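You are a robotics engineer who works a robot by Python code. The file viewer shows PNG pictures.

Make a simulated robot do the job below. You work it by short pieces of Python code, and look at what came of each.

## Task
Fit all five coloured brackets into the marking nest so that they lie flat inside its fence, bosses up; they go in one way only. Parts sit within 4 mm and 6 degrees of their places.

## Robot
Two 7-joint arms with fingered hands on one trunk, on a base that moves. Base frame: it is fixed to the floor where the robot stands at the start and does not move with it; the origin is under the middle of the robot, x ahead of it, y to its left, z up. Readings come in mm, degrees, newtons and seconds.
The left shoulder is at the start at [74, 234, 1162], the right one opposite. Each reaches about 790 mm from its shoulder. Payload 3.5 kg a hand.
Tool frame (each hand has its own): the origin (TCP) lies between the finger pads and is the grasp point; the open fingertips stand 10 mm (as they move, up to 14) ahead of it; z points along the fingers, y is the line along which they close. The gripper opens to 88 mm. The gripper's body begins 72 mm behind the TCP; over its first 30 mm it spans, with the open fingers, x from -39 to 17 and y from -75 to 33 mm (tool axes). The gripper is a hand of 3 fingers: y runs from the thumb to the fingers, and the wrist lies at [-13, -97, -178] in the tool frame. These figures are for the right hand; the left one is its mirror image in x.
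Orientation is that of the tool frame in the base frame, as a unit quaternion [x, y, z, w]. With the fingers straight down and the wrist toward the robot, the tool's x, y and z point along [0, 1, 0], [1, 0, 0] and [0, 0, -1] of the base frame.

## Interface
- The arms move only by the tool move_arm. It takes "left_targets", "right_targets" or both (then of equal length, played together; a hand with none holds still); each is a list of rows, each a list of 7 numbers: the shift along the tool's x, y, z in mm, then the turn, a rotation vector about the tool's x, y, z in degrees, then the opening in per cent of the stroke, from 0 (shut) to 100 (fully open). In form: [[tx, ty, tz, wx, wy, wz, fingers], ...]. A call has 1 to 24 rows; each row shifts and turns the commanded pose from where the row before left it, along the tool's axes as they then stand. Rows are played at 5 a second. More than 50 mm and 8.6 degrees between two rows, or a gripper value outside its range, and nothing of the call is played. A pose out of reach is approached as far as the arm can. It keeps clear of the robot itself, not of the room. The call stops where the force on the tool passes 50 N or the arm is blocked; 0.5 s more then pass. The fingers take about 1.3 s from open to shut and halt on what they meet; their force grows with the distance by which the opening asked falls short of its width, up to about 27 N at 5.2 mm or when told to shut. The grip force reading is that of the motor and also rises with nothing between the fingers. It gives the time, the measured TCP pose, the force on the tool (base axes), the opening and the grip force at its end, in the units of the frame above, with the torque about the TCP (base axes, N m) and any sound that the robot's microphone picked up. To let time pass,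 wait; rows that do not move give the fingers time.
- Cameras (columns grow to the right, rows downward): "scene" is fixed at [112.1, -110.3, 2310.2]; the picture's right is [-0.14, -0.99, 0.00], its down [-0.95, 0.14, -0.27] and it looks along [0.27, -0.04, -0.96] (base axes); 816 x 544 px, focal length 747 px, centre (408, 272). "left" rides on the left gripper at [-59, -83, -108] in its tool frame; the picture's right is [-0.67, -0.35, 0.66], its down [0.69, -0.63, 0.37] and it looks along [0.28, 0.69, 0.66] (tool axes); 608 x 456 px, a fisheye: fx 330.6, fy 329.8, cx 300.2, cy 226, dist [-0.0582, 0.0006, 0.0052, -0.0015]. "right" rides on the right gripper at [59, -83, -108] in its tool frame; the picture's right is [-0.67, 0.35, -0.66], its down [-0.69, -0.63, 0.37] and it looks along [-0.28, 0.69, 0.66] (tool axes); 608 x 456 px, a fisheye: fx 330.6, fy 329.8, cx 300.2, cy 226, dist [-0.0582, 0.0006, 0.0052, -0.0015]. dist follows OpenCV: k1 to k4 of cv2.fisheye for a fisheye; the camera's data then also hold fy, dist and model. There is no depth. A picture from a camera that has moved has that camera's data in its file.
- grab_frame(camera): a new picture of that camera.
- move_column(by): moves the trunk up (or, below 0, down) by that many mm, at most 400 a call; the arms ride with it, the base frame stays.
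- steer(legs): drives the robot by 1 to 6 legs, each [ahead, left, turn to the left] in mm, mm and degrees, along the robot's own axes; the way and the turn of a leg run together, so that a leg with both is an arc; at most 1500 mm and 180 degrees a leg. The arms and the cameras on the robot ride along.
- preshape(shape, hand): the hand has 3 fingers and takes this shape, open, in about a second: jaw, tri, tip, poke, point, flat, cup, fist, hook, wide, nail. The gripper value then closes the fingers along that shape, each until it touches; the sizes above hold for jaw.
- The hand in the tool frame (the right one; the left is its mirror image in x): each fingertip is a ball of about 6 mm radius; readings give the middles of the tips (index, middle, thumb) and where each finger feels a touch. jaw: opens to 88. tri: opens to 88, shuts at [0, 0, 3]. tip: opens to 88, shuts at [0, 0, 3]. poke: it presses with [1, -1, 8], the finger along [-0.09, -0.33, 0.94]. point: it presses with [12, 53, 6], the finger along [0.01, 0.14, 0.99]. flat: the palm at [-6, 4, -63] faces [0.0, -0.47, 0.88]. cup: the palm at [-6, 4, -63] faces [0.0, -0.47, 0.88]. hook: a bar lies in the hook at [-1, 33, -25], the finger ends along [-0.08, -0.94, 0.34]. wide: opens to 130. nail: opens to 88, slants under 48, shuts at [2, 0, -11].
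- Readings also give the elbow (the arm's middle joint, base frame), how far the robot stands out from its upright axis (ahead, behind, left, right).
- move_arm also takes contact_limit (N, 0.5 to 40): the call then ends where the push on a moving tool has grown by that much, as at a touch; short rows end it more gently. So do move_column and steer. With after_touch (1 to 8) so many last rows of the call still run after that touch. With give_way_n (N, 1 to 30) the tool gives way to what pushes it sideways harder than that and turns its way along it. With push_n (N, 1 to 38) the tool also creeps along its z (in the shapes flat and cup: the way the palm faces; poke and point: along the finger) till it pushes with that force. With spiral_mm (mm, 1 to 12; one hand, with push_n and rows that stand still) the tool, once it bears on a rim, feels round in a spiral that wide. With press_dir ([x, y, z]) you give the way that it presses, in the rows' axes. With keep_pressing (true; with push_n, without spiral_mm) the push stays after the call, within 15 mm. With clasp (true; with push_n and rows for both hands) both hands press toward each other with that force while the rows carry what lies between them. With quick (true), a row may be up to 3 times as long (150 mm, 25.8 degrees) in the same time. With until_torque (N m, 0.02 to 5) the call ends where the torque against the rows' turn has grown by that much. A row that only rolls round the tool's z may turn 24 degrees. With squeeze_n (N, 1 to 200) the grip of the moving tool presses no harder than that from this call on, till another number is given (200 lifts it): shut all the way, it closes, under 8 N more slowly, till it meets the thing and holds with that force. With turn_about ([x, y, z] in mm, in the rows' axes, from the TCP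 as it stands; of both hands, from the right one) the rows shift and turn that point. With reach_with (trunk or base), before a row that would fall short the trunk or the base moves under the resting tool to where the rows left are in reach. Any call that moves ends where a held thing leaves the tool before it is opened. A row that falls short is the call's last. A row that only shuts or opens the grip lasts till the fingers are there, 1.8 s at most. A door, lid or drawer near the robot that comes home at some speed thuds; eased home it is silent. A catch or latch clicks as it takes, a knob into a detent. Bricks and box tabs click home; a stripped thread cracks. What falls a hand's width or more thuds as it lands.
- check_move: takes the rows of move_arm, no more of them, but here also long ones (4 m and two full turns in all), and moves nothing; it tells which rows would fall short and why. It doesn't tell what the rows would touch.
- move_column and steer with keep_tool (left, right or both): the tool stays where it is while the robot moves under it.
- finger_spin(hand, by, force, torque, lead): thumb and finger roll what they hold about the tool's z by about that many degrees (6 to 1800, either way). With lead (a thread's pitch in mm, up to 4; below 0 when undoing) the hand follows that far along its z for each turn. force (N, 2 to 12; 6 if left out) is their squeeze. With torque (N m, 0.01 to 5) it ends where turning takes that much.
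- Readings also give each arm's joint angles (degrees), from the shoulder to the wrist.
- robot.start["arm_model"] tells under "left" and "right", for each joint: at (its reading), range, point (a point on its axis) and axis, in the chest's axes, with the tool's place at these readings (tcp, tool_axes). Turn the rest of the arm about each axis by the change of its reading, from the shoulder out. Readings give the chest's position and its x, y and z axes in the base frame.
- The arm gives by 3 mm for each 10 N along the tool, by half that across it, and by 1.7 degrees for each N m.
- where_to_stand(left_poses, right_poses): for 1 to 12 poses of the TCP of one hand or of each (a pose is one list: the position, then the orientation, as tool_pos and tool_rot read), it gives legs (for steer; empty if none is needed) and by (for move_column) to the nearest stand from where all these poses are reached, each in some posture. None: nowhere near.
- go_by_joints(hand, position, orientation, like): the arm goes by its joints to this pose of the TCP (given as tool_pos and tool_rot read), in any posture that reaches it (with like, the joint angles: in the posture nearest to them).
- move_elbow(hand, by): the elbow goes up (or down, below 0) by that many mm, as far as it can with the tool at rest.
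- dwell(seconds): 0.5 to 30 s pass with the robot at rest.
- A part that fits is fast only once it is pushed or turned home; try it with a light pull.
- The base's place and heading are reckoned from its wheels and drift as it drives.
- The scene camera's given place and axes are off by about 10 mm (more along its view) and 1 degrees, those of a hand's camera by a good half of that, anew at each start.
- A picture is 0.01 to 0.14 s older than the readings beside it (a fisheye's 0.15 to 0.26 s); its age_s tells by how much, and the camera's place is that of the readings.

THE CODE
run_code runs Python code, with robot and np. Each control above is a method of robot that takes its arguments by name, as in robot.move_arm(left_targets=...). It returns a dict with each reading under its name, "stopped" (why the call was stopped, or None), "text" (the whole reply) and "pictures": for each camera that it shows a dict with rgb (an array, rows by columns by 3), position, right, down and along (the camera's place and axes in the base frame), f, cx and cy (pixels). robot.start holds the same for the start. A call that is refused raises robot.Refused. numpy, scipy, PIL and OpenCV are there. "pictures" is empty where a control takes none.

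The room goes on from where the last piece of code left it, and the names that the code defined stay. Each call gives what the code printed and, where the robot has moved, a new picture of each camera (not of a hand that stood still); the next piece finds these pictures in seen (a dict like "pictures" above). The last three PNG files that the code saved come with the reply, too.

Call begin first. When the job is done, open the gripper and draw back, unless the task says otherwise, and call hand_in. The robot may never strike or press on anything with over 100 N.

Request:
begin()

```text
The code runs in /workdir/runs/start0.
clock: 0.0
left_tool_pos: [443.3, 197.4, 1166.4]
left_tool_rot: [0.707, 0.708, -0.001, -0.001]
left_ft_force: [0.0, 0.8, 0.1]
left_moment: [0.0, 0.02, 0.0]
left_gripper_width: 87.4
left_finger_force: 0.1
left_shape: jaw
left_fingertips: [[-5.0, 48.9, 2.3], [8.4, 50.6, 2.6], [0.0, -50.1, 1.2]]
left_joint angles: [98.7, 79.5, -51.0, 124.2, 123.0, -113.8, 105.6]
left_elbow: [248.2, 468.3, 1258.4]
right_tool_pos: [489.8, -202.0, 1204.9]
right_tool_rot: [0.707, 0.708, -0.001, 0.0]
right_ft_force: [0.0, -0.3, -0.1]
right_moment: [0.01, -0.03, -0.02]
right_gripper_width: 87.3
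right_finger_force: 0.0
right_shape: jaw
right_fingertips: [[5.1, 49.5, 1.8], [-8.5, 50.6, 3.0], [0.6, -50.6, 0.7]]
right_joint angles: [112.3, 77.4, -65.5, 110.0, -125.7, 107.0, -154.6]
right_elbow: [244.8, -446.3, 1289.6]
trunk travel left (down, up): [-225.0, 230.0]
robot x, y, heading: [-1.7, 3.6, 0.2]
stands out: [554.0, 230.0, 530.0, 511.0]
chest position: [15.9, 0.2, 1146.7]
chest axes: [[0.9898, 0.0, -0.1427], [0.0, 1.0, 0.0], [0.1427, 0.0, 0.9898]]
at 0 s; pictures: scene, right, left
```

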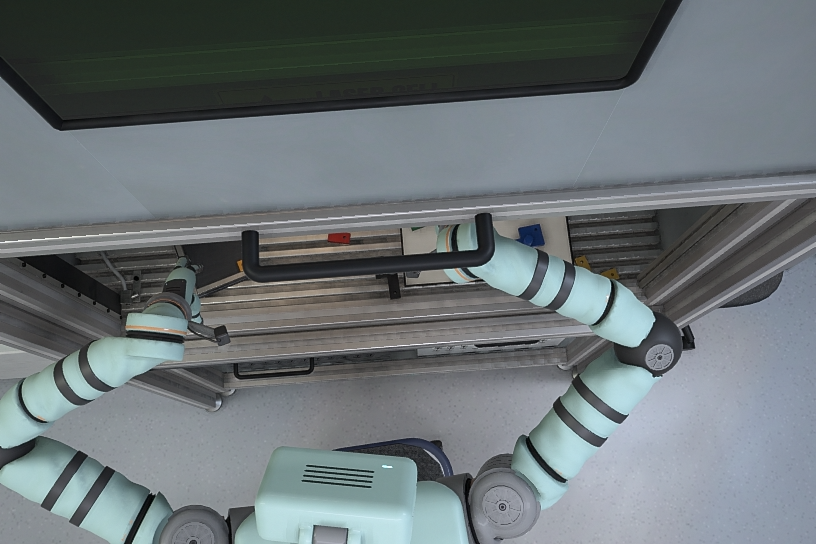

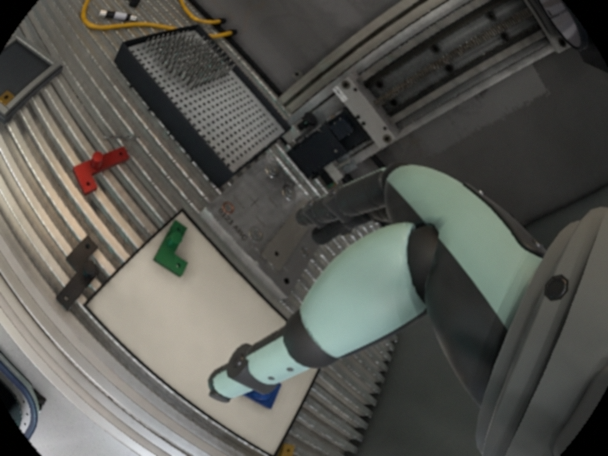

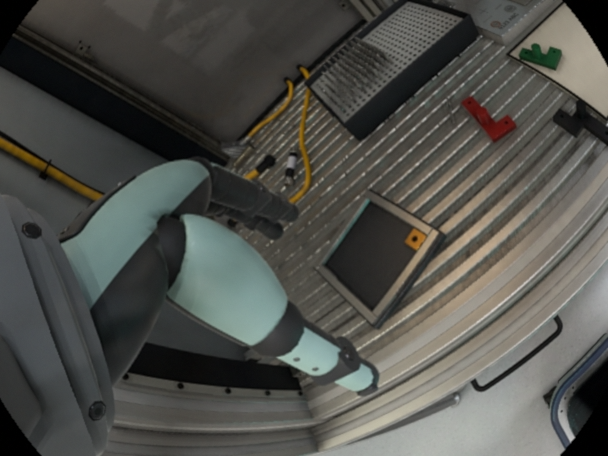

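```python
import numpy as np, cv2, os
from PIL import Image
S=robot.start
print(S.keys())
for k,p in S['pictures'].items():
    print(k,{a:b for a,b in p.items() if a!='rgb'})
print(S['arm_model'])
def save(img,name,scale=1,crop=None):
    a=np.asarray(img)
    if crop is not None:
        x0,y0,x1,y1=crop; a=a[y0:y1,x0:x1]
    a=cv2.resize(a,None,fx=scale,fy=scale,interpolation=cv2.INTER_CUBIC)
    Image.fromarray(a).save(name)
P0=S['pictures']
save(P0['scene']['rgb'],'s.png',3,(130,180,680,340))
save(P0['right']['rgb'],'r.png',2.5)
save(P0['left']['rgb'],'l.png',2.5)
```

```text
dict_keys(['stopped', 'text', 'clock', 'left_tool_pos', 'left_tool_rot', 'left_ft_force', 'left_moment', 'left_gripper_width', 'left_finger_force', 'left_shape', 'left_fingertips', 'left_joint angles', 'left_elbow', 'right_tool_pos', 'right_tool_rot', 'right_ft_force', 'right_moment', 'right_gripper_width', 'right_finger_force', 'right_shape', 'right_fingertips', 'right_joint angles', 'right_elbow', 'trunk travel left (down, up)', 'robot x, y, heading', 'stands out', 'chest position', 'chest axes', 'pictures', 'arm_model'])
scene {'position': array([ 112.1, -110.3, 2310.2]), 'right': array([-0.1445, -0.9895,  0.    ]), 'down': array([-0.9528,  0.1391, -0.2697]), 'along': array([ 0.2669, -0.039 , -0.9629]), 'f': 747.3, 'cx': 408.0, 'cy': 272.0, 'age_s': 0.072}
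right {'position': array([ 405.8, -143.8, 1312.8]), 'right': array([ 0.3508, -0.6704,  0.6538]), 'down': array([-0.63  , -0.6856, -0.3649]), 'along': array([ 0.6928, -0.2839, -0.6629]), 'f': 330.6, 'cx': 300.2, 'cy': 226.0, 'fy': 329.8, 'dist': array([-0.0582,  0.0006,  0.0052, -0.0015]), 'model': 'fisheye', 'age_s': 0.226}
left {'position': array([ 361.4,  139.1, 1274.2]), 'right': array([-0.3479, -0.6711, -0.6547]), 'down': array([-0.6315,  0.6839, -0.3654]), 'along': array([ 0.6929,  0.2863, -0.6617]), 'f': 330.6, 'cx': 300.2, 'cy': 226.0, 'fy': 329.8, 'dist': array([-0.0582,  0.0006,  0.0052, -0.0015]), 'model': 'fisheye', 'age_s': 0.166}
{'left': {'at': [98.71, 79.51, -51.01, 124.19, 123.05, -113.8, 105.64], 'range': [[-66.0, 170.0], [-23.0, 147.0], [-147.0, 147.0], [2.0, 144.0], [-164.0, 164.0], [-164.0, 164.0], [-172.0, 172.0]], 'point': [[36.5, 173.0, 0.8], [56.1, 233.6, 22.8], [97.5, 308.1, 52.7], [210.9, 465.9, 139.3], [251.9, 391.8, 184.3], [295.6, 211.7, 242.9], [334.7, 211.7, 204.2]], 'axis': [[0.0009, -0.9553, -0.2956], [-0.1543, -0.2921, 0.9439], [-0.4581, -0.8252, -0.3303], [0.6707, -0.0771, -0.7377], [-0.2251, 0.9265, -0.3015], [-0.9423, 0.2325, -0.2409], [-0.7108, -0.0003, 0.7034]], 'slides': [False, False, False, False, False, False, False], 'tcp': [417.2, 199.1, 80.9], 'tool_axes': [[-0.0009, 1.0, -0.0004], [0.9895, 0.001, 0.1443], [0.1443, -0.0003, -0.9895]]}, 'right': {'at': [112.35, 77.39, -65.51, 110.04, -125.73, 106.98, -154.6], 'range': [[-66.0, 170.0], [-23.0, 147.0], [-147.0, 147.0], [2.0, 144.0], [-164.0, 164.0], [-164.0, 164.0], [-172.0, 172.0]], 'point': [[36.5, -173.0, 0.8], [54.8, -232.3, 27.1], [96.2, -302.2, 66.7], [209.3, -446.8, 174.2], [262.1, -382.8, 222.3], [335.9, -215.5, 288.3], [375.0, -215.4, 249.6]], 'axis': [[-0.0009, -0.9553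, 0.2955], [0.3828, -0.2733, -0.8825], [0.4584, -0.7732, 0.4383], [-0.6809, 0.0114, 0.7323], [0.3794, 0.8607, 0.3394], [0.0938, 0.7825, -0.6156], [0.7105, 0.0005, -0.7037]], 'slides': [False, False, False, False, False, False, False], 'tcp': [457.4, -202.7, 126.3], 'tool_axes': [[-0.0003, 1.0, 0.0004], [0.9896, 0.0002, 0.144], [0.144, 0.0004, -0.9896]]}}
at 0 s; pictures: s.png, r.png, l.png
```

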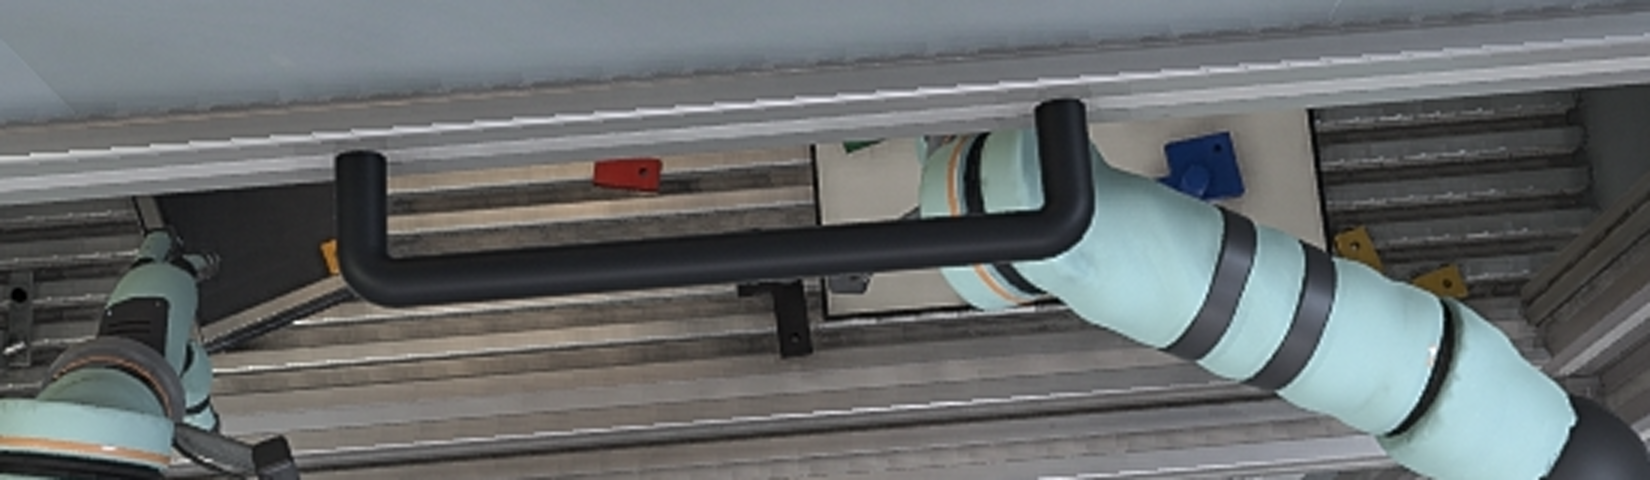

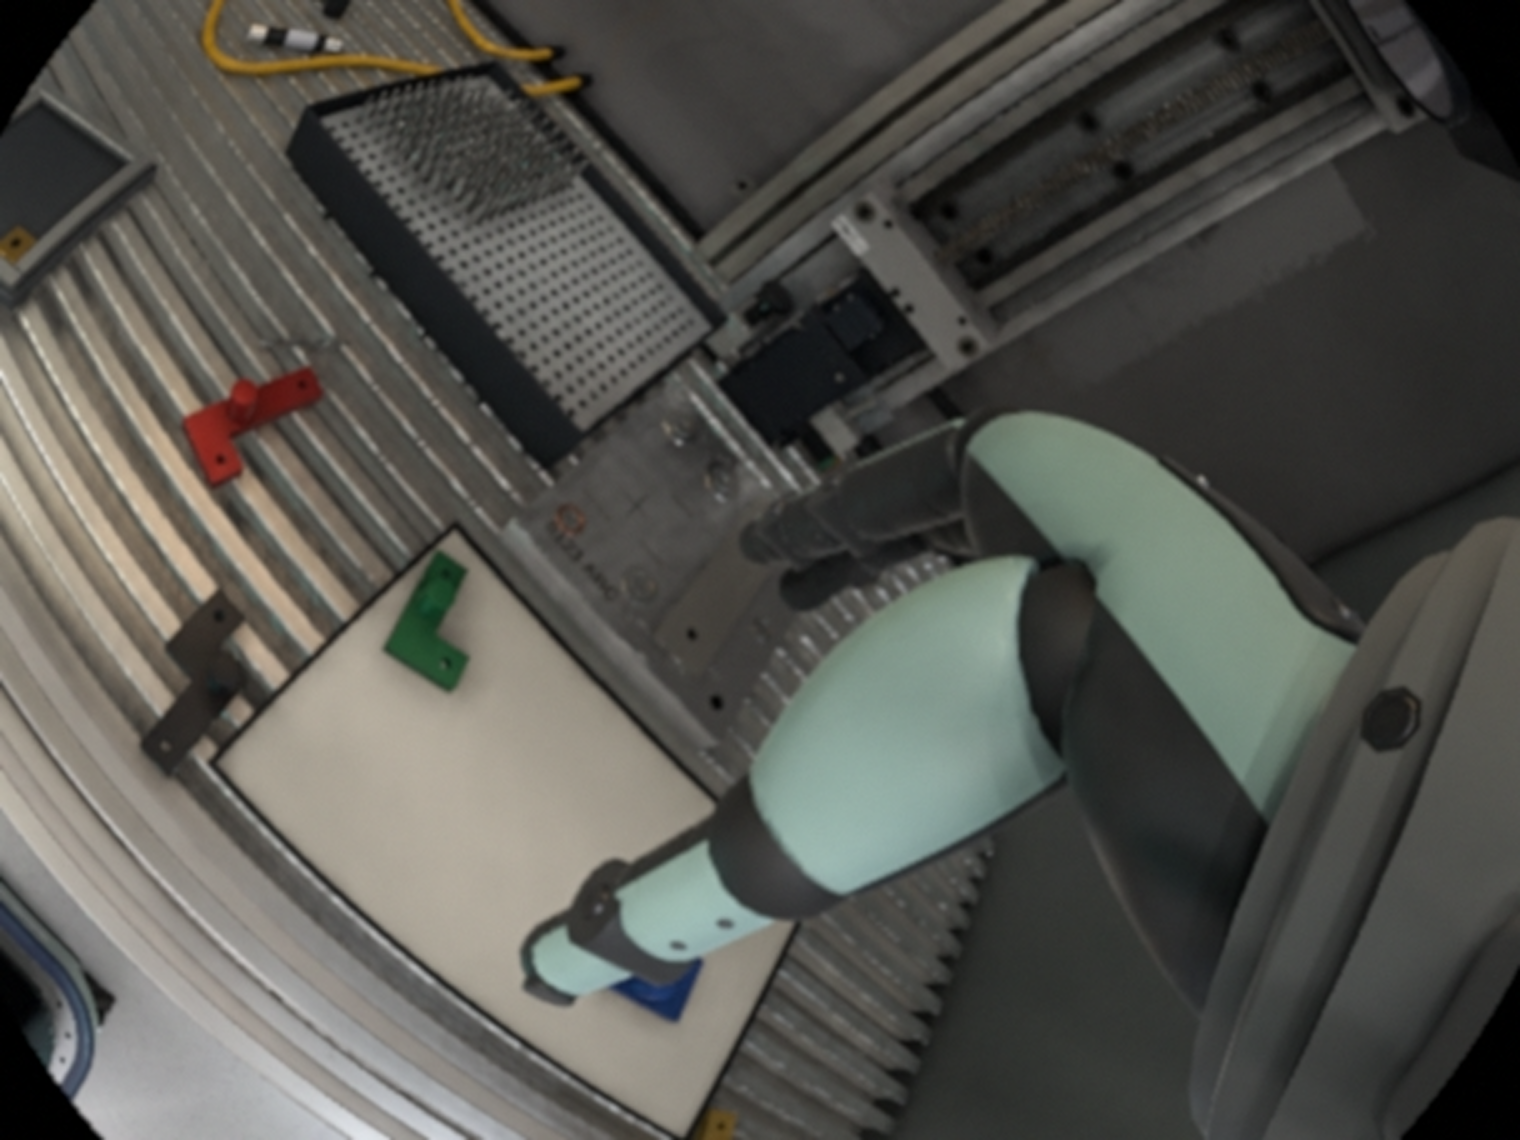

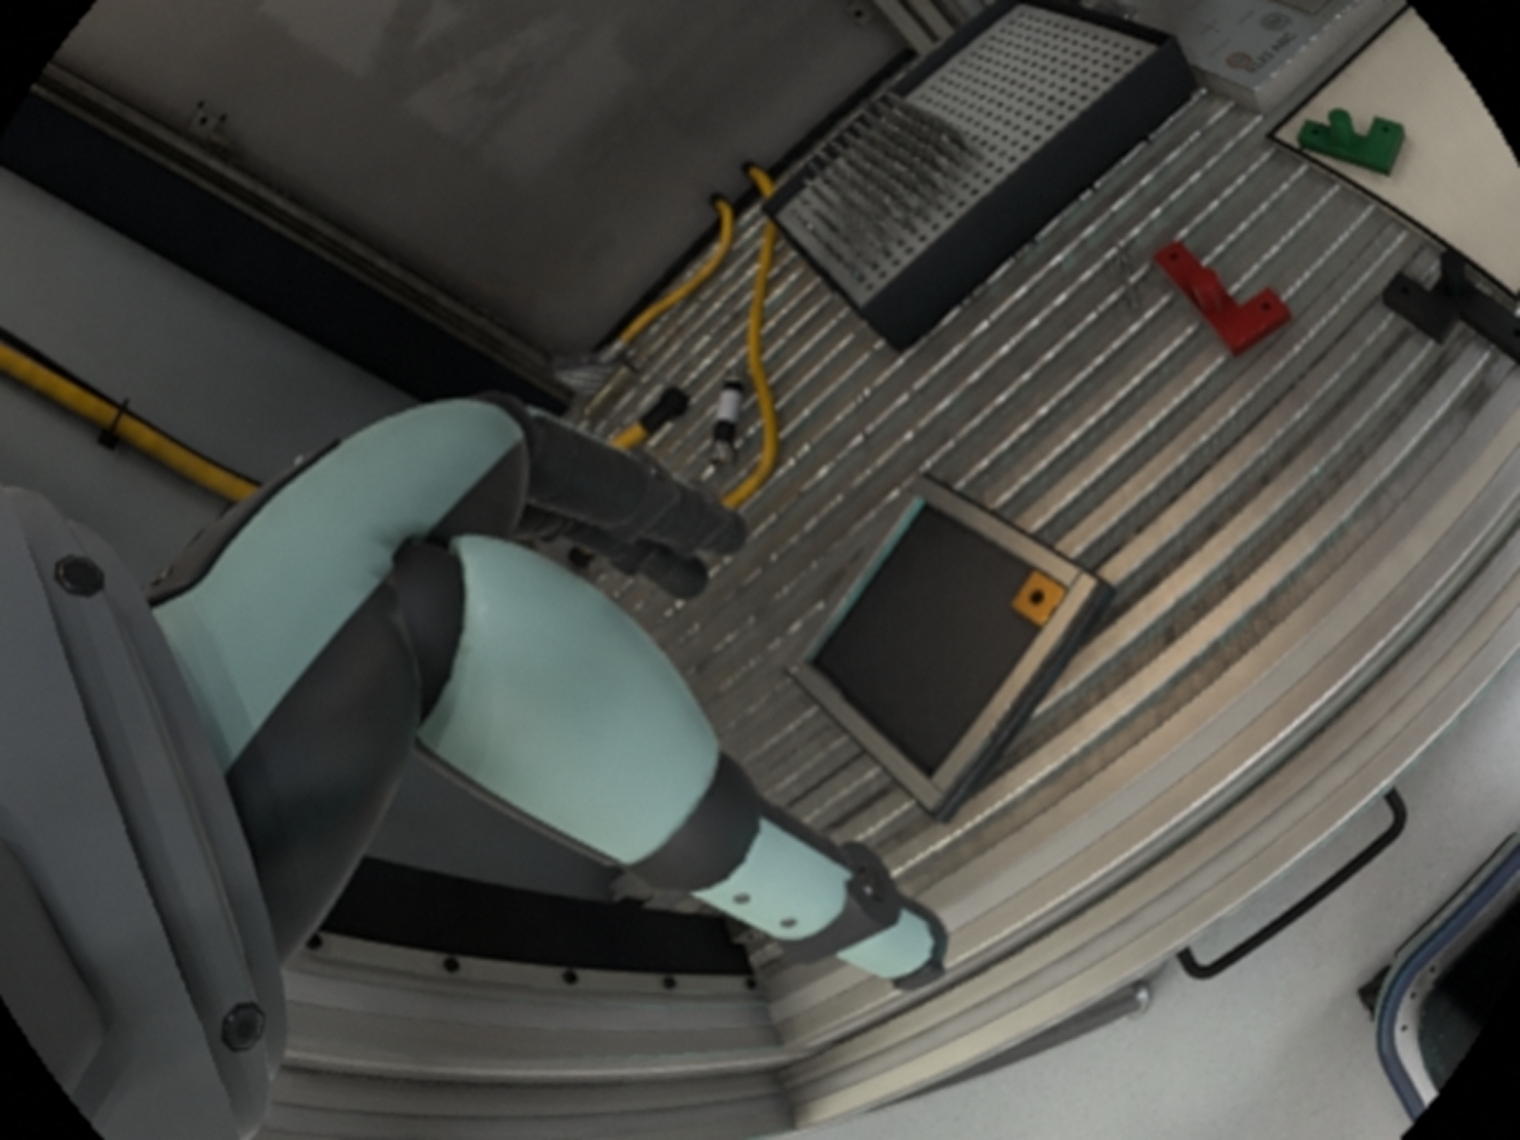

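```python
from scipy.spatial.transform import Rotation as Rot
def Kof(p): return np.array([[p['f'],0,p['cx']],[0,p.get('fy',p['f']),p['cy']],[0,0,1.]])
def Rc(p):
    M=np.stack([p['right'],p['down'],p['along']],1).astype(float)
    u,s,vt=np.linalg.svd(M); return u@vt
def ray(p,uv):
    uv=np.asarray(uv,float).reshape(-1,2)
    x=(uv[:,0]-p['cx'])/p['f']; y=(uv[:,1]-p['cy'])/p.get('fy',p['f'])
    if 'dist' in p and p.get('model')=='fisheye':
        k=p['dist']; td=np.hypot(x,y); t=td.copy()
        for i in range(20):
            f=t*(1+k[0]*t**2+k[1]*t**4+k[2]*t**6+k[3]*t**8)-td
            t-=f/(1+3*k[0]*t**2+5*k[1]*t**4+7*k[2]*t**6+9*k[3]*t**8)
        s=np.sin(t)/np.maximum(td,1e-9)
        d=np.stack([x*s,y*s,np.cos(t)],1)
    else:
        d=np.stack([x,y,np.ones_like(x)],1); d/=np.linalg.norm(d,axis=1)[:,None]
    return d@Rc(p).T
def proj(p,X):
    X=np.asarray(X,float); sh=X.shape[:-1]
    c=(X.reshape(-1,3)-p['position'])@Rc(p)
    if p.get('model')=='fisheye':
        k=p['dist']; r=np.hypot(c[:,0],c[:,1]); t=np.arctan2(r,c[:,2])
        td=t*(1+k[0]*t**2+k[1]*t**4+k[2]*t**6+k[3]*t**8); td=np.where(t>1.5,10,td)
        s=td/np.maximum(r,1e-9); x=c[:,0]*s; y=c[:,1]*s
    else:
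        x=c[:,0]/c[:,2]; y=c[:,1]/c[:,2]
    return np.stack([x*p['f']+p['cx'],y*p.get('fy',p['f'])+p['cy']],1).reshape(sh+(2,))
def onz(p,uv,z):
    d=ray(p,uv); t=(z-p['position'][2])/d[:,2]
    return p['position']+d*t[:,None]
def tri(obs):
    A=np.zeros((3,3));b=np.zeros(3);L=[]
    for p,uv in obs:
        d=ray(p,uv)[0]; M=np.eye(3)-np.outer(d,d); A+=M; b+=M@p['position']; L.append((M,p['position']))
    X=np.linalg.solve(A,b)
    return X,[round(float(np.linalg.norm(M@(X-c))),1) for M,c in L]
def ortho(p,z,xr,yr,s=2.0,grid=50,gain=1.0):
    # picture: up = +x, left = +y
    xs=np.arange(xr[1],xr[0],-1/s); ys=np.arange(yr[1],yr[0],-1/s)
    X,Y=np.meshgrid(xs,ys,indexing='ij')
    uv=proj(p,np.stack([X,Y,np.full_like(X,z)],-1)).astype(np.float32)
    im=cv2.remap(np.ascontiguousarray(p['rgb']),uv[...,0],uv[...,1],cv2.INTER_CUBIC)
    if gain!=1: im=np.clip(im.astype(float)*gain,0,255).astype(np.uint8)
    if grid:
        for x in np.arange(np.ceil(xr[0]/grid)*grid,xr[1],grid):
            r=int(round((xr[1]-x)*s)); cv2.putText(im,str(int(x)),(2,r+4),0,0.4,(0,255,255),1)
            for y in np.arange(np.ceil(yr[0]/grid)*grid,yr[1],grid):
                c=int(round((yr[1]-y)*s)); cv2.drawMarker(im,(c,r),(0,255,255),cv2.MARKER_CROSS,5,1)
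        for y in np.arange(np.ceil(yr[0]/grid)*grid,yr[1],grid):
            c=int(round((yr[1]-y)*s)); cv2.putText(im,str(int(y)),(c-12,12),0,0.4,(0,255,255),1)
    return im
L,R_,Sc=P0['left'],P0['right'],P0['scene']
f=lambda a:(np.array(a)+0.5)/2.5-0.5
for n,l,r in [('orange',(1037,597),(15,242)),('red far',(1173,257),(302,384)),('red near',(1268,307),(220,459)),('green far',(1314,131),(446,574)),('green2',(1385,129),(446,663)),('black',(1404,291),(218,616)),('mat corner',(1270,135),(455,523)),('nest corner',(925,475),(45,95))]:
    print(n,tri([(L,f(l)),(R_,f(r))]))
```

```text
orange (array([553.63913078, 163.92962876, 950.59797884]), [0.5, 0.5])
red far (array([648.24845612, -22.73870966, 936.51378468]), [0.2, 0.2])
red near (array([579.40750174, -27.06521161, 938.10982948]), [0.2, 0.2])
green far (array([ 628.79493107, -155.36715773,  940.88860357]), [1.3, 1.3])
green2 (array([ 590.46474375, -184.60329149,  941.05636224]), [1.3, 1.3])
black (array([523.49323471, -84.42780536, 936.77140182]), [0.9, 0.9])
mat corner (array([ 657.90558926, -140.75278462,  935.55101759]), [0.1, 0.1])
nest corner (array([ 562.83145314,  158.2128605 , 1052.82332696]), [0.8, 0.8])
at 0 s; pictures: none, as the robot has not moved
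```

```python
a=ortho(L,940,(400,850),(-250,450),2,gain=1.4); Image.fromarray(a).save('l.png')
a=ortho(R_,938,(400,850),(-550,250),2,gain=1.4); Image.fromarray(a).save('r.png')
a=ortho(Sc,938,(350,700),(-600,450),1.5,gain=1.2); Image.fromarray(a).save('s.png')
```

```text
at 0 s; pictures: l.png, r.png, s.png
```

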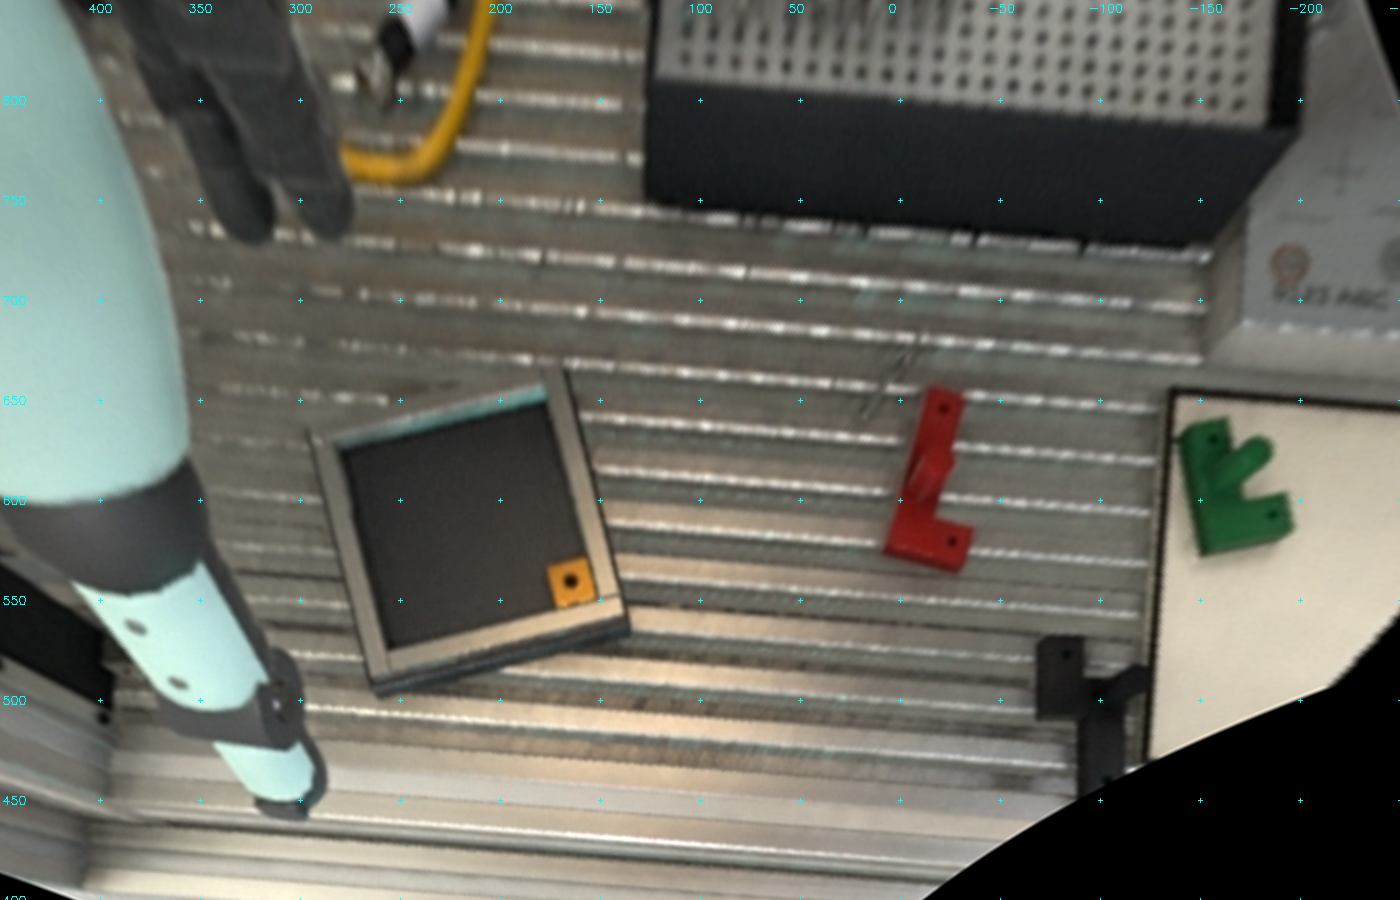

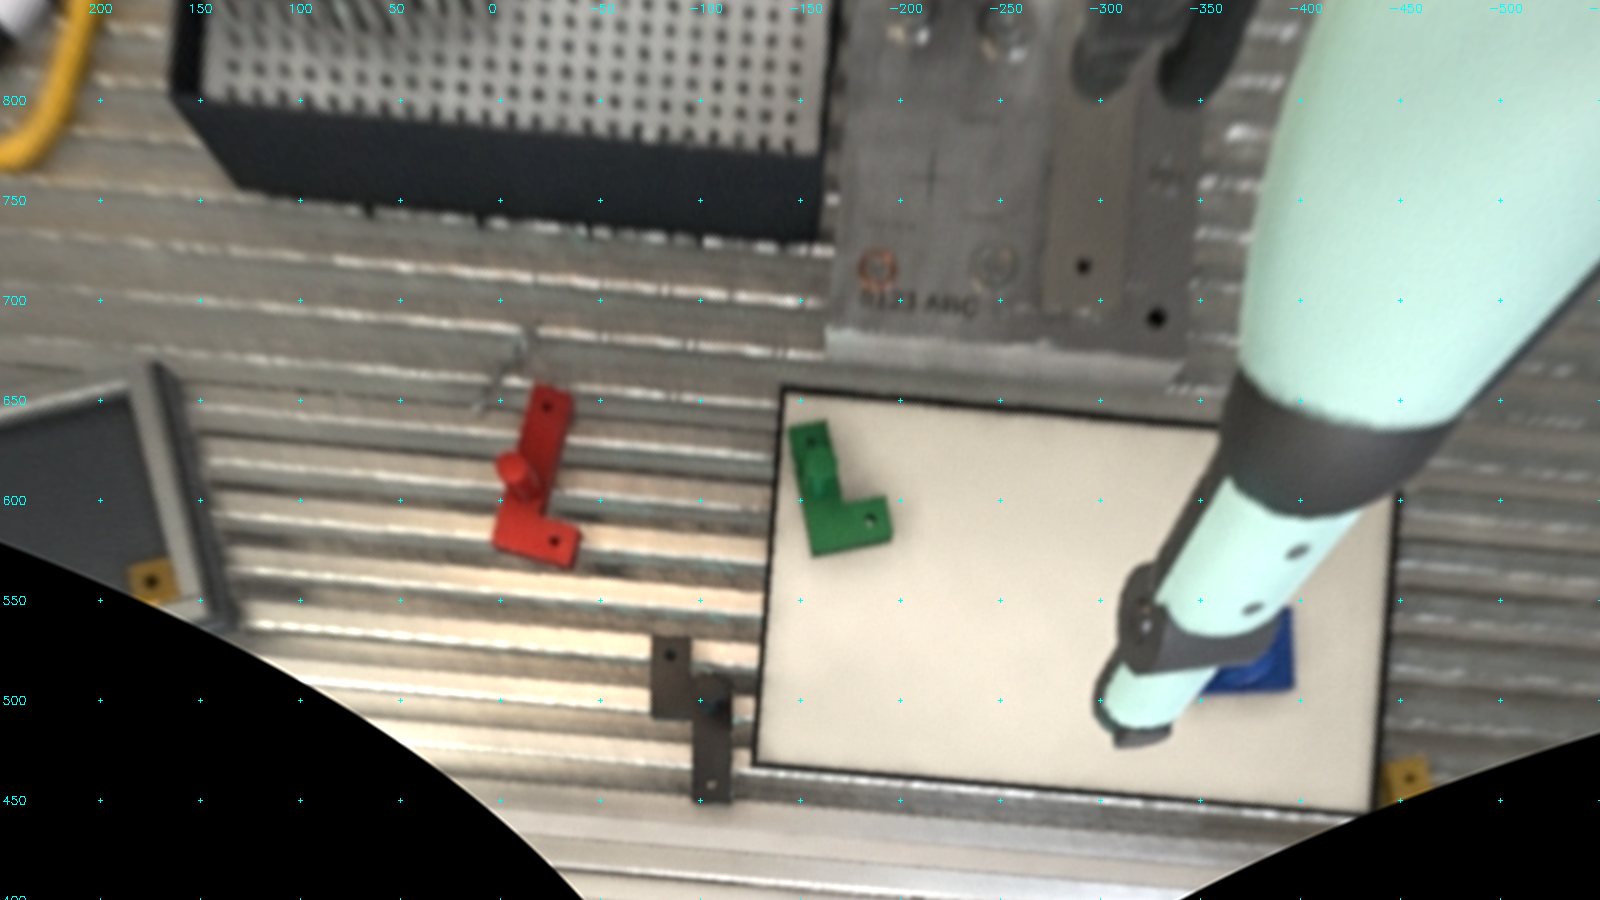

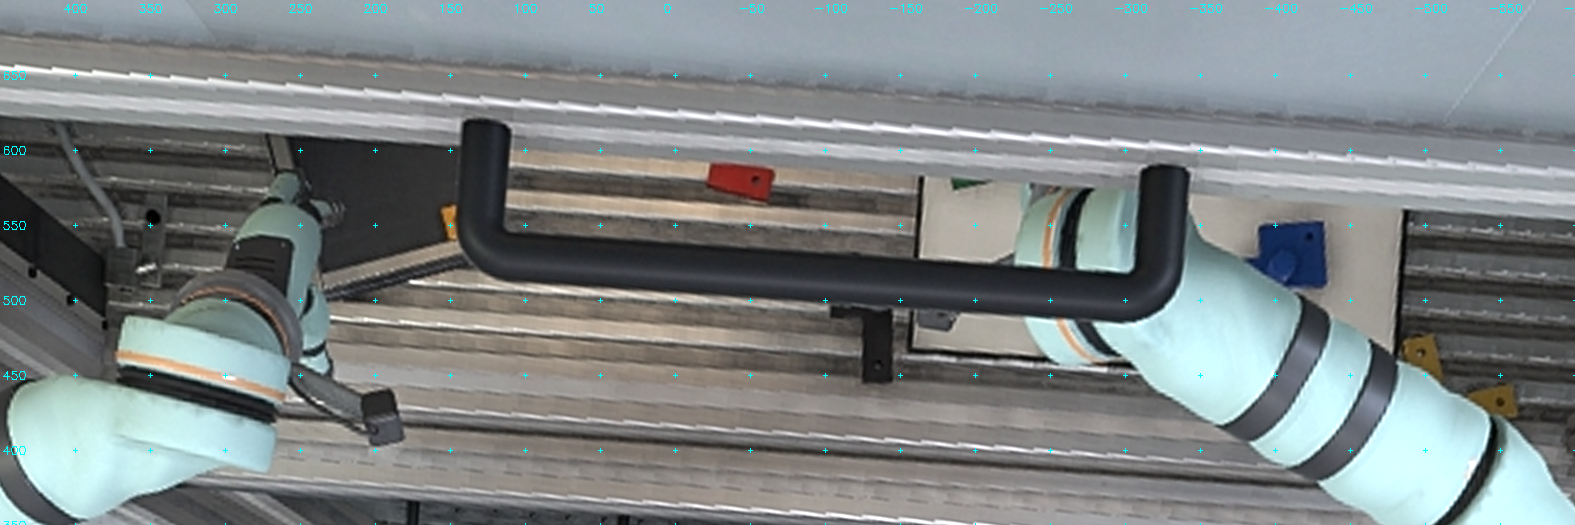

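```python
import pickle
ST=dict(robot.start)
GR={'left':100.,'right':100.}
VIEWS=[]
def upd(r):
    for k,v in r.items():
        if k not in('pictures',): ST[k]=v
    return r
def pose(h): return np.array(ST[h+'_tool_pos'],float),Rot.from_quat(ST[h+'_tool_rot'])
R0=Rot.from_matrix(np.array([[0,1,0],[1,0,0],[0,0,-1.]]).T)
def RD(yaw,pitch=0,roll=0):
    # yaw about base z; pitch>0: fingers tip toward tool +y (away from wrist); roll about the tool y
    return Rot.from_euler('z',yaw,degrees=True)*R0*Rot.from_euler('x',-pitch,degrees=True)*Rot.from_euler('y',roll,degrees=True)
def yawof(R):
    y=R.apply([0,1,0]); return np.degrees(np.arctan2(y[1],y[0]))
def rows_to(p0,r0,p1,r1,g,mm=30,deg=6,n=None):
    p1=np.asarray(p1,float)
    rv=(r0.inv()*r1).as_rotvec()
    if n is None: n=max(1,int(np.ceil(np.linalg.norm(p1-p0)/mm)),int(np.ceil(np.degrees(np.linalg.norm(rv))/deg)))
    rows=[];r=r0
    for i in range(n):
        rows.append([float(v) for v in list(r.inv().apply((p1-p0)/n))+list(np.degrees(rv)/n)+[g]])
        r=r*Rot.from_rotvec(rv/n)
    return rows
def brief(h,r=None):
    p,R=pose(h)
    print(h,'pos',p.round(1),'yaw %.1f'%yawof(R),'z',R.apply([0,0,1]).round(3),'F',ST[h+'_ft_force'],'w',ST[h+'_gripper_width'],'gf',ST[h+'_finger_force'],'elb',ST[h+'_elbow'],'stop',ST.get('stopped'))
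def goto(h,p1,r1=None,g=None,mm=30,deg=6,quiet=False,**kw):
    p0,r0=pose(h)
    if r1 is None: r1=r0
    if g is not None: GR[h]=float(g)
    rows=rows_to(p0,r0,p1,r1,GR[h],mm,deg)
    while rows:
        r=upd(robot.move_arm(**{h+'_targets':rows[:24]},**kw)); rows=rows[24:]
        if r['stopped']: break
    if not quiet: brief(h)
    return r
def check(h,way):
    p0,r0=pose(h); rows=[]
    for p1,r1 in way:
        rows+=rows_to(p0,r0,p1,r1,GR[h],mm=150,deg=30); p0,r0=np.array(p1,float),r1
    r=robot.check_move(**{h+'_targets':rows}); print(len(rows),r['text']); return r
def snap(h,tag=''):
    r=robot.grab_frame(camera=h); p=dict(r['pictures'][h]); upd(r)
    if h!='scene':
        p['tcp'],p['R']=pose(h)
    p['hand']=h;p['tag']=tag; VIEWS.append(p); return p
for h in('left','right'):
    p=dict(P0[h]);p['tcp'],p['R']=pose(h);p['hand']=h;p['tag']='start';VIEWS.append(p)
r=check('right',[((470,-320,1150),RD(-35))])
r=check('right',[((470,-350,1150),RD(0))])
print(r.keys())
```

```text
2 every row is in reach
right fingertips at the last pose, as now bent (base frame): [[512.0, -345.0, 1149.0], [505.0, -357.0, 1148.0], [428.0, -292.0, 1150.0]]
2 every row is in reach
right fingertips at the last pose, as now bent (base frame): [[518.0, -346.0, 1149.0], [519.0, -360.0, 1148.0], [419.0, -350.0, 1150.0]]
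dict_keys(['stopped', 'text', 'every row is in reach', 'right fingertips at the last pose, as now bent (base frame)', 'pictures'])
at 0 s; pictures: scene
```

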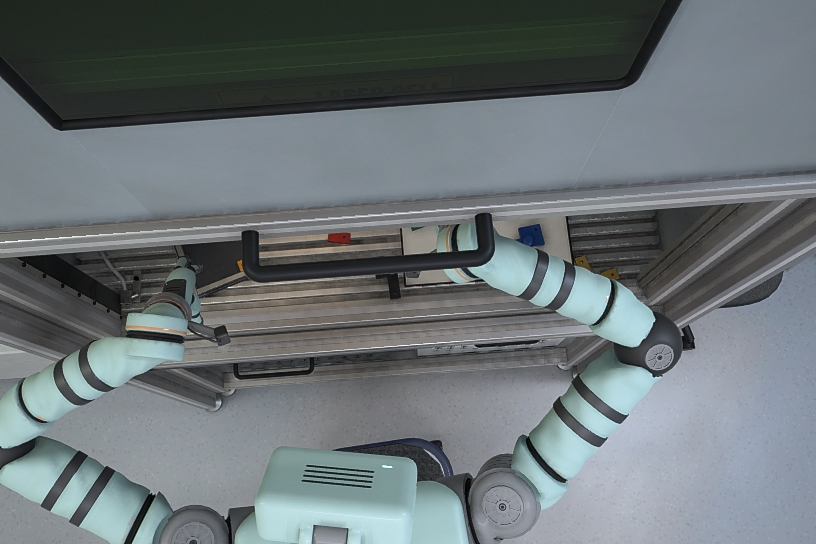

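```python
r=goto('right',(450,-270,1150),RD(-35),mm=20,deg=5)
print(r['text'])
p=snap('right','v1')
a=ortho(p,938,(300,700),(-700,-100),2,gain=1.3); Image.fromarray(a).save('r.png')
```

```text
right pos [ 447.9 -268.8 1151.8] yaw -35.0 z [ 0.003  0.004 -1.   ] F [0.7, 0.6, -0.3] w 87.4 gf 0.2 elb [213.2, -470.3, 1286.7] stop None
clock: 2.7
left_tool_pos: [443.0, 197.1, 1166.3]
left_tool_rot: [0.707, 0.708, -0.001, -0.001]
left_ft_force: [0.5, 0.2, -0.3]
left_moment: [-0.04, 0.01, 0.0]
left_gripper_width: 87.4
left_finger_force: 0.1
left_shape: jaw
left_fingertips: [[-5.0, 48.9, 2.3], [8.4, 50.6, 2.6], [0.0, -50.1, 1.2]]
left_joint angles: [98.7, 79.5, -51.1, 124.2, 123.1, -113.8, 105.7]
left_elbow: [248.2, 468.3, 1258.4]
right_tool_pos: [447.9, -268.8, 1151.8]
right_tool_rot: [0.887, 0.462, 0.002, -0.001]
right_ft_force: [0.7, 0.6, -0.3]
right_moment: [-0.01, 0.01, 0.01]
right_gripper_width: 87.4
right_finger_force: 0.2
right_shape: jaw
right_fingertips: [[5.1, 49.5, 1.8], [-8.5, 50.6, 3.0], [0.6, -50.6, 0.7]]
right_joint angles: [113.3, 85.3, -74.2, 123.5, -140.7, 125.1, -129.4]
right_elbow: [213.2, -470.3, 1286.7]
right joints allow a turn about the tool's z of: [290.0, -50.0]
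trunk travel left (down, up): [-225.0, 230.0]
robot x, y, heading: [-1.7, 3.6, 0.2]
stands out: [507.0, 230.0, 530.0, 538.0]
chest position: [15.7, 0.1, 1146.7]
chest axes: [[0.9898, 0.0, -0.1425], [0.0, 1.0, 0.0001], [0.1425, -0.0001, 0.9898]]
at 3 s; pictures: scene, right, r.png
```

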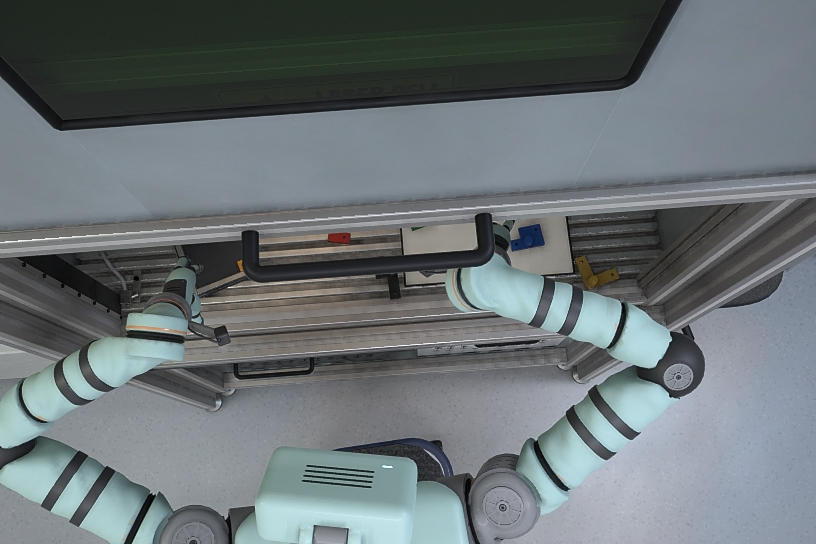

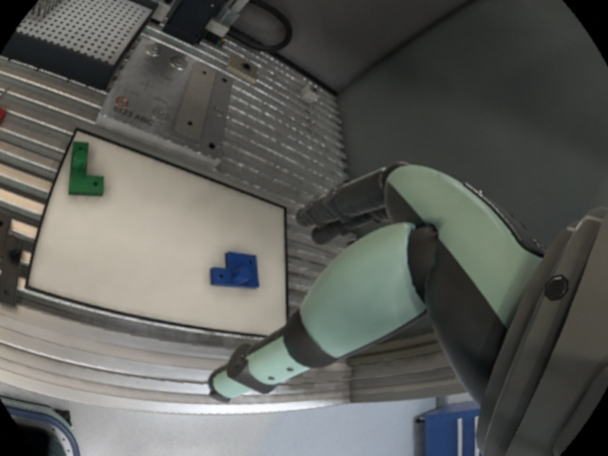

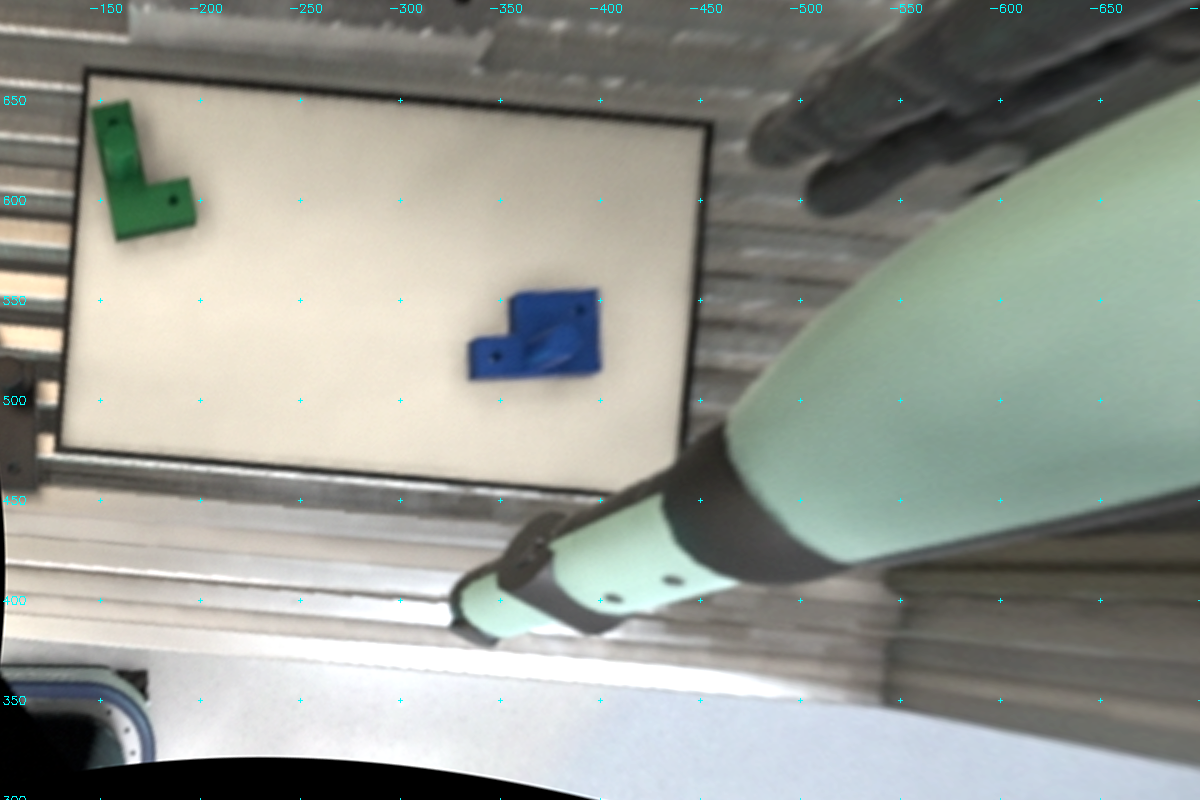

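```python
SH={'red':([(0,0),(1,0),(2,0),(3,0),(3,1)],(2,0)),
    'green':([(0,0),(1,0),(2,0),(2,1)],(1,0)),
    'black':([(0,0),(1,0),(1,1),(2,1),(3,1)],(1,1)),
    'blue':([(0,1),(0,2),(1,0),(1,1),(1,2)],(1,1)),
    'yellow':([(0,0),(1,0),(2,0),(2,1),(2,2)],(2,0))}
def rotc(c,k):
    r,q=c
    for i in range(k): r,q=-q,r   # ccw in top view
    return (r,q)
def solve(H,W,blocked):
    sols=[]
    def rec(free,left,acc):
        if not left: sols.append(dict(acc)); return
        c0=min(free)
        for n in left:
            for k in range(4):
                cs=[rotc(c,k) for c in SH[n][0]]; m=min(cs); d=(c0[0]-m[0],c0[1]-m[1])
                cs2={(c[0]+d[0],c[1]+d[1]) for c in cs}
                if cs2<=free:
                    b=rotc(SH[n][1],k)
                    rec(free-cs2,[x for x in left if x!=n],acc+[(n,(k,cs2,(b[0]+d[0],b[1]+d[1])))])
    rec({(r,c) for r in range(H) for c in range(W)}-set(blocked),list(SH),[])
    return sols
sols=solve(5,5,[(4,4)])
for s in sols:
    g=[['#']*5 for _ in range(5)]
    for n,(k,cs,b) in s.items():
        ch={'red':'r','green':'g','black':'k','blue':'b','yellow':'y'}[n]
        for c in cs: g[c[0]][c[1]]=ch.upper() if c==b else ch
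    print('\n'.join(' '.join(r) for r in g),{n:v[0] for n,v in s.items()},'\n')
p=snap('right','v1b'); print(p['tcp'],p['position'],p['age_s'])
a=ortho(p,938,(300,700),(-700,-100),2,gain=1.3); Image.fromarray(a).save('r.png')
check('left',[((540,240,1080),RD(0))])
```

```text
b B b r r
b b k k R
k k K y r
g G g y r
g y y Y # {'blue': 2, 'red': 2, 'black': 3, 'yellow': 1, 'green': 3} 

[ 447.9 -268.8 1151.8] [ 415.3 -174.7 1260.4] 0.224
1 every row is in reach
left fingertips at the last pose, as now bent (base frame): [[588.0, 237.0, 1080.0], [589.0, 251.0, 1079.0], [489.0, 242.0, 1080.0]]
at 3 s; pictures: scene, r.png
```

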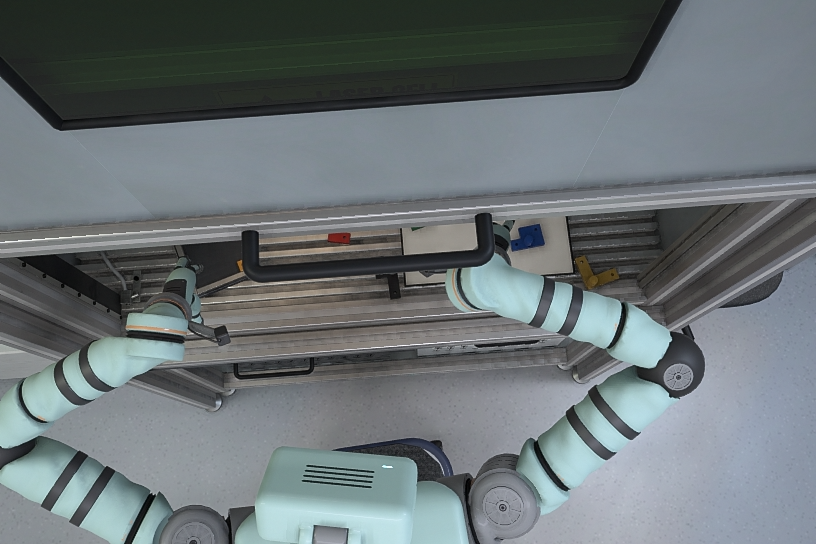

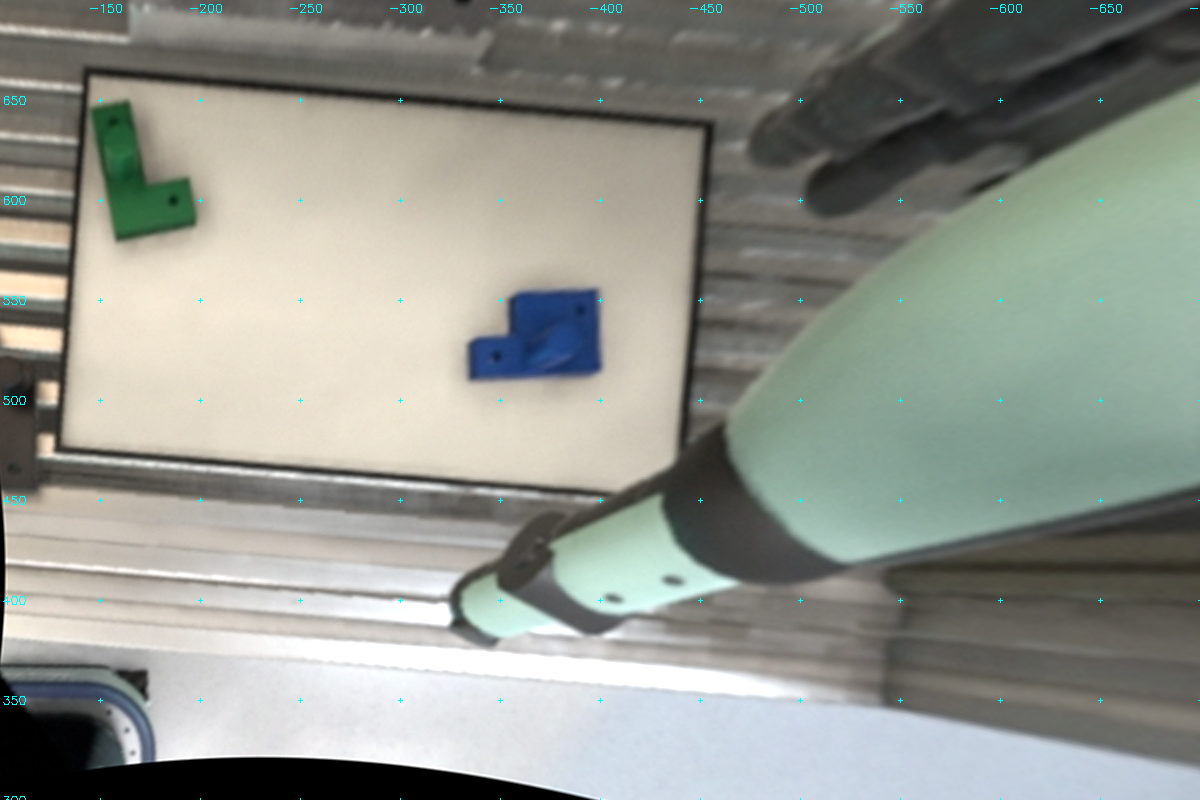

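```python
print(ray(R_,[(570,20),(535,10),(600,60)]),R_['position'])
ims=[]
for pos,R in [((530,230,1090),RD(0)),((540,220,1050),RD(25)),((540,200,1060),RD(-25))]:
    r=goto('left',pos,R,mm=20,deg=5)
    if r['stopped']: break
    robot.dwell(seconds=0.5)
    p=snap('left','nest'); ims.append(ortho(p,945,(490,690),(110,310),3,gain=1.4))
Image.fromarray(np.hstack(ims)).save('l.png')
```

```text
[[ 0.9047217  -0.23246923  0.35698277]
 [ 0.9454643  -0.17170944  0.27679076]
 [ 0.85719688 -0.35347771  0.37452239]] [ 405.8 -143.8 1312.8]
left pos [ 528.9  231.3 1091.3] yaw 0.1 z [-0.003 -0.    -1.   ] F [0.2, 0.8, 0.4] w 87.4 gf 0.0 elb [264.7, 469.2, 1198.2] stop None
left pos [ 541.5  220.6 1049.4] yaw 25.1 z [ 0.007  0.    -1.   ] F [0.3, -0.1, 0.4] w 87.4 gf 0.0 elb [295.2, 437.5, 1198.6] stop None
left pos [ 539.6  200.4 1061.3] yaw -25.3 z [-0.001 -0.006 -1.   ] F [0.6, -0.6, -0.3] w 87.4 gf 0.1 elb [275.4, 462.6, 1160.6] stop None
at 11 s; pictures: scene, left, l.png
```

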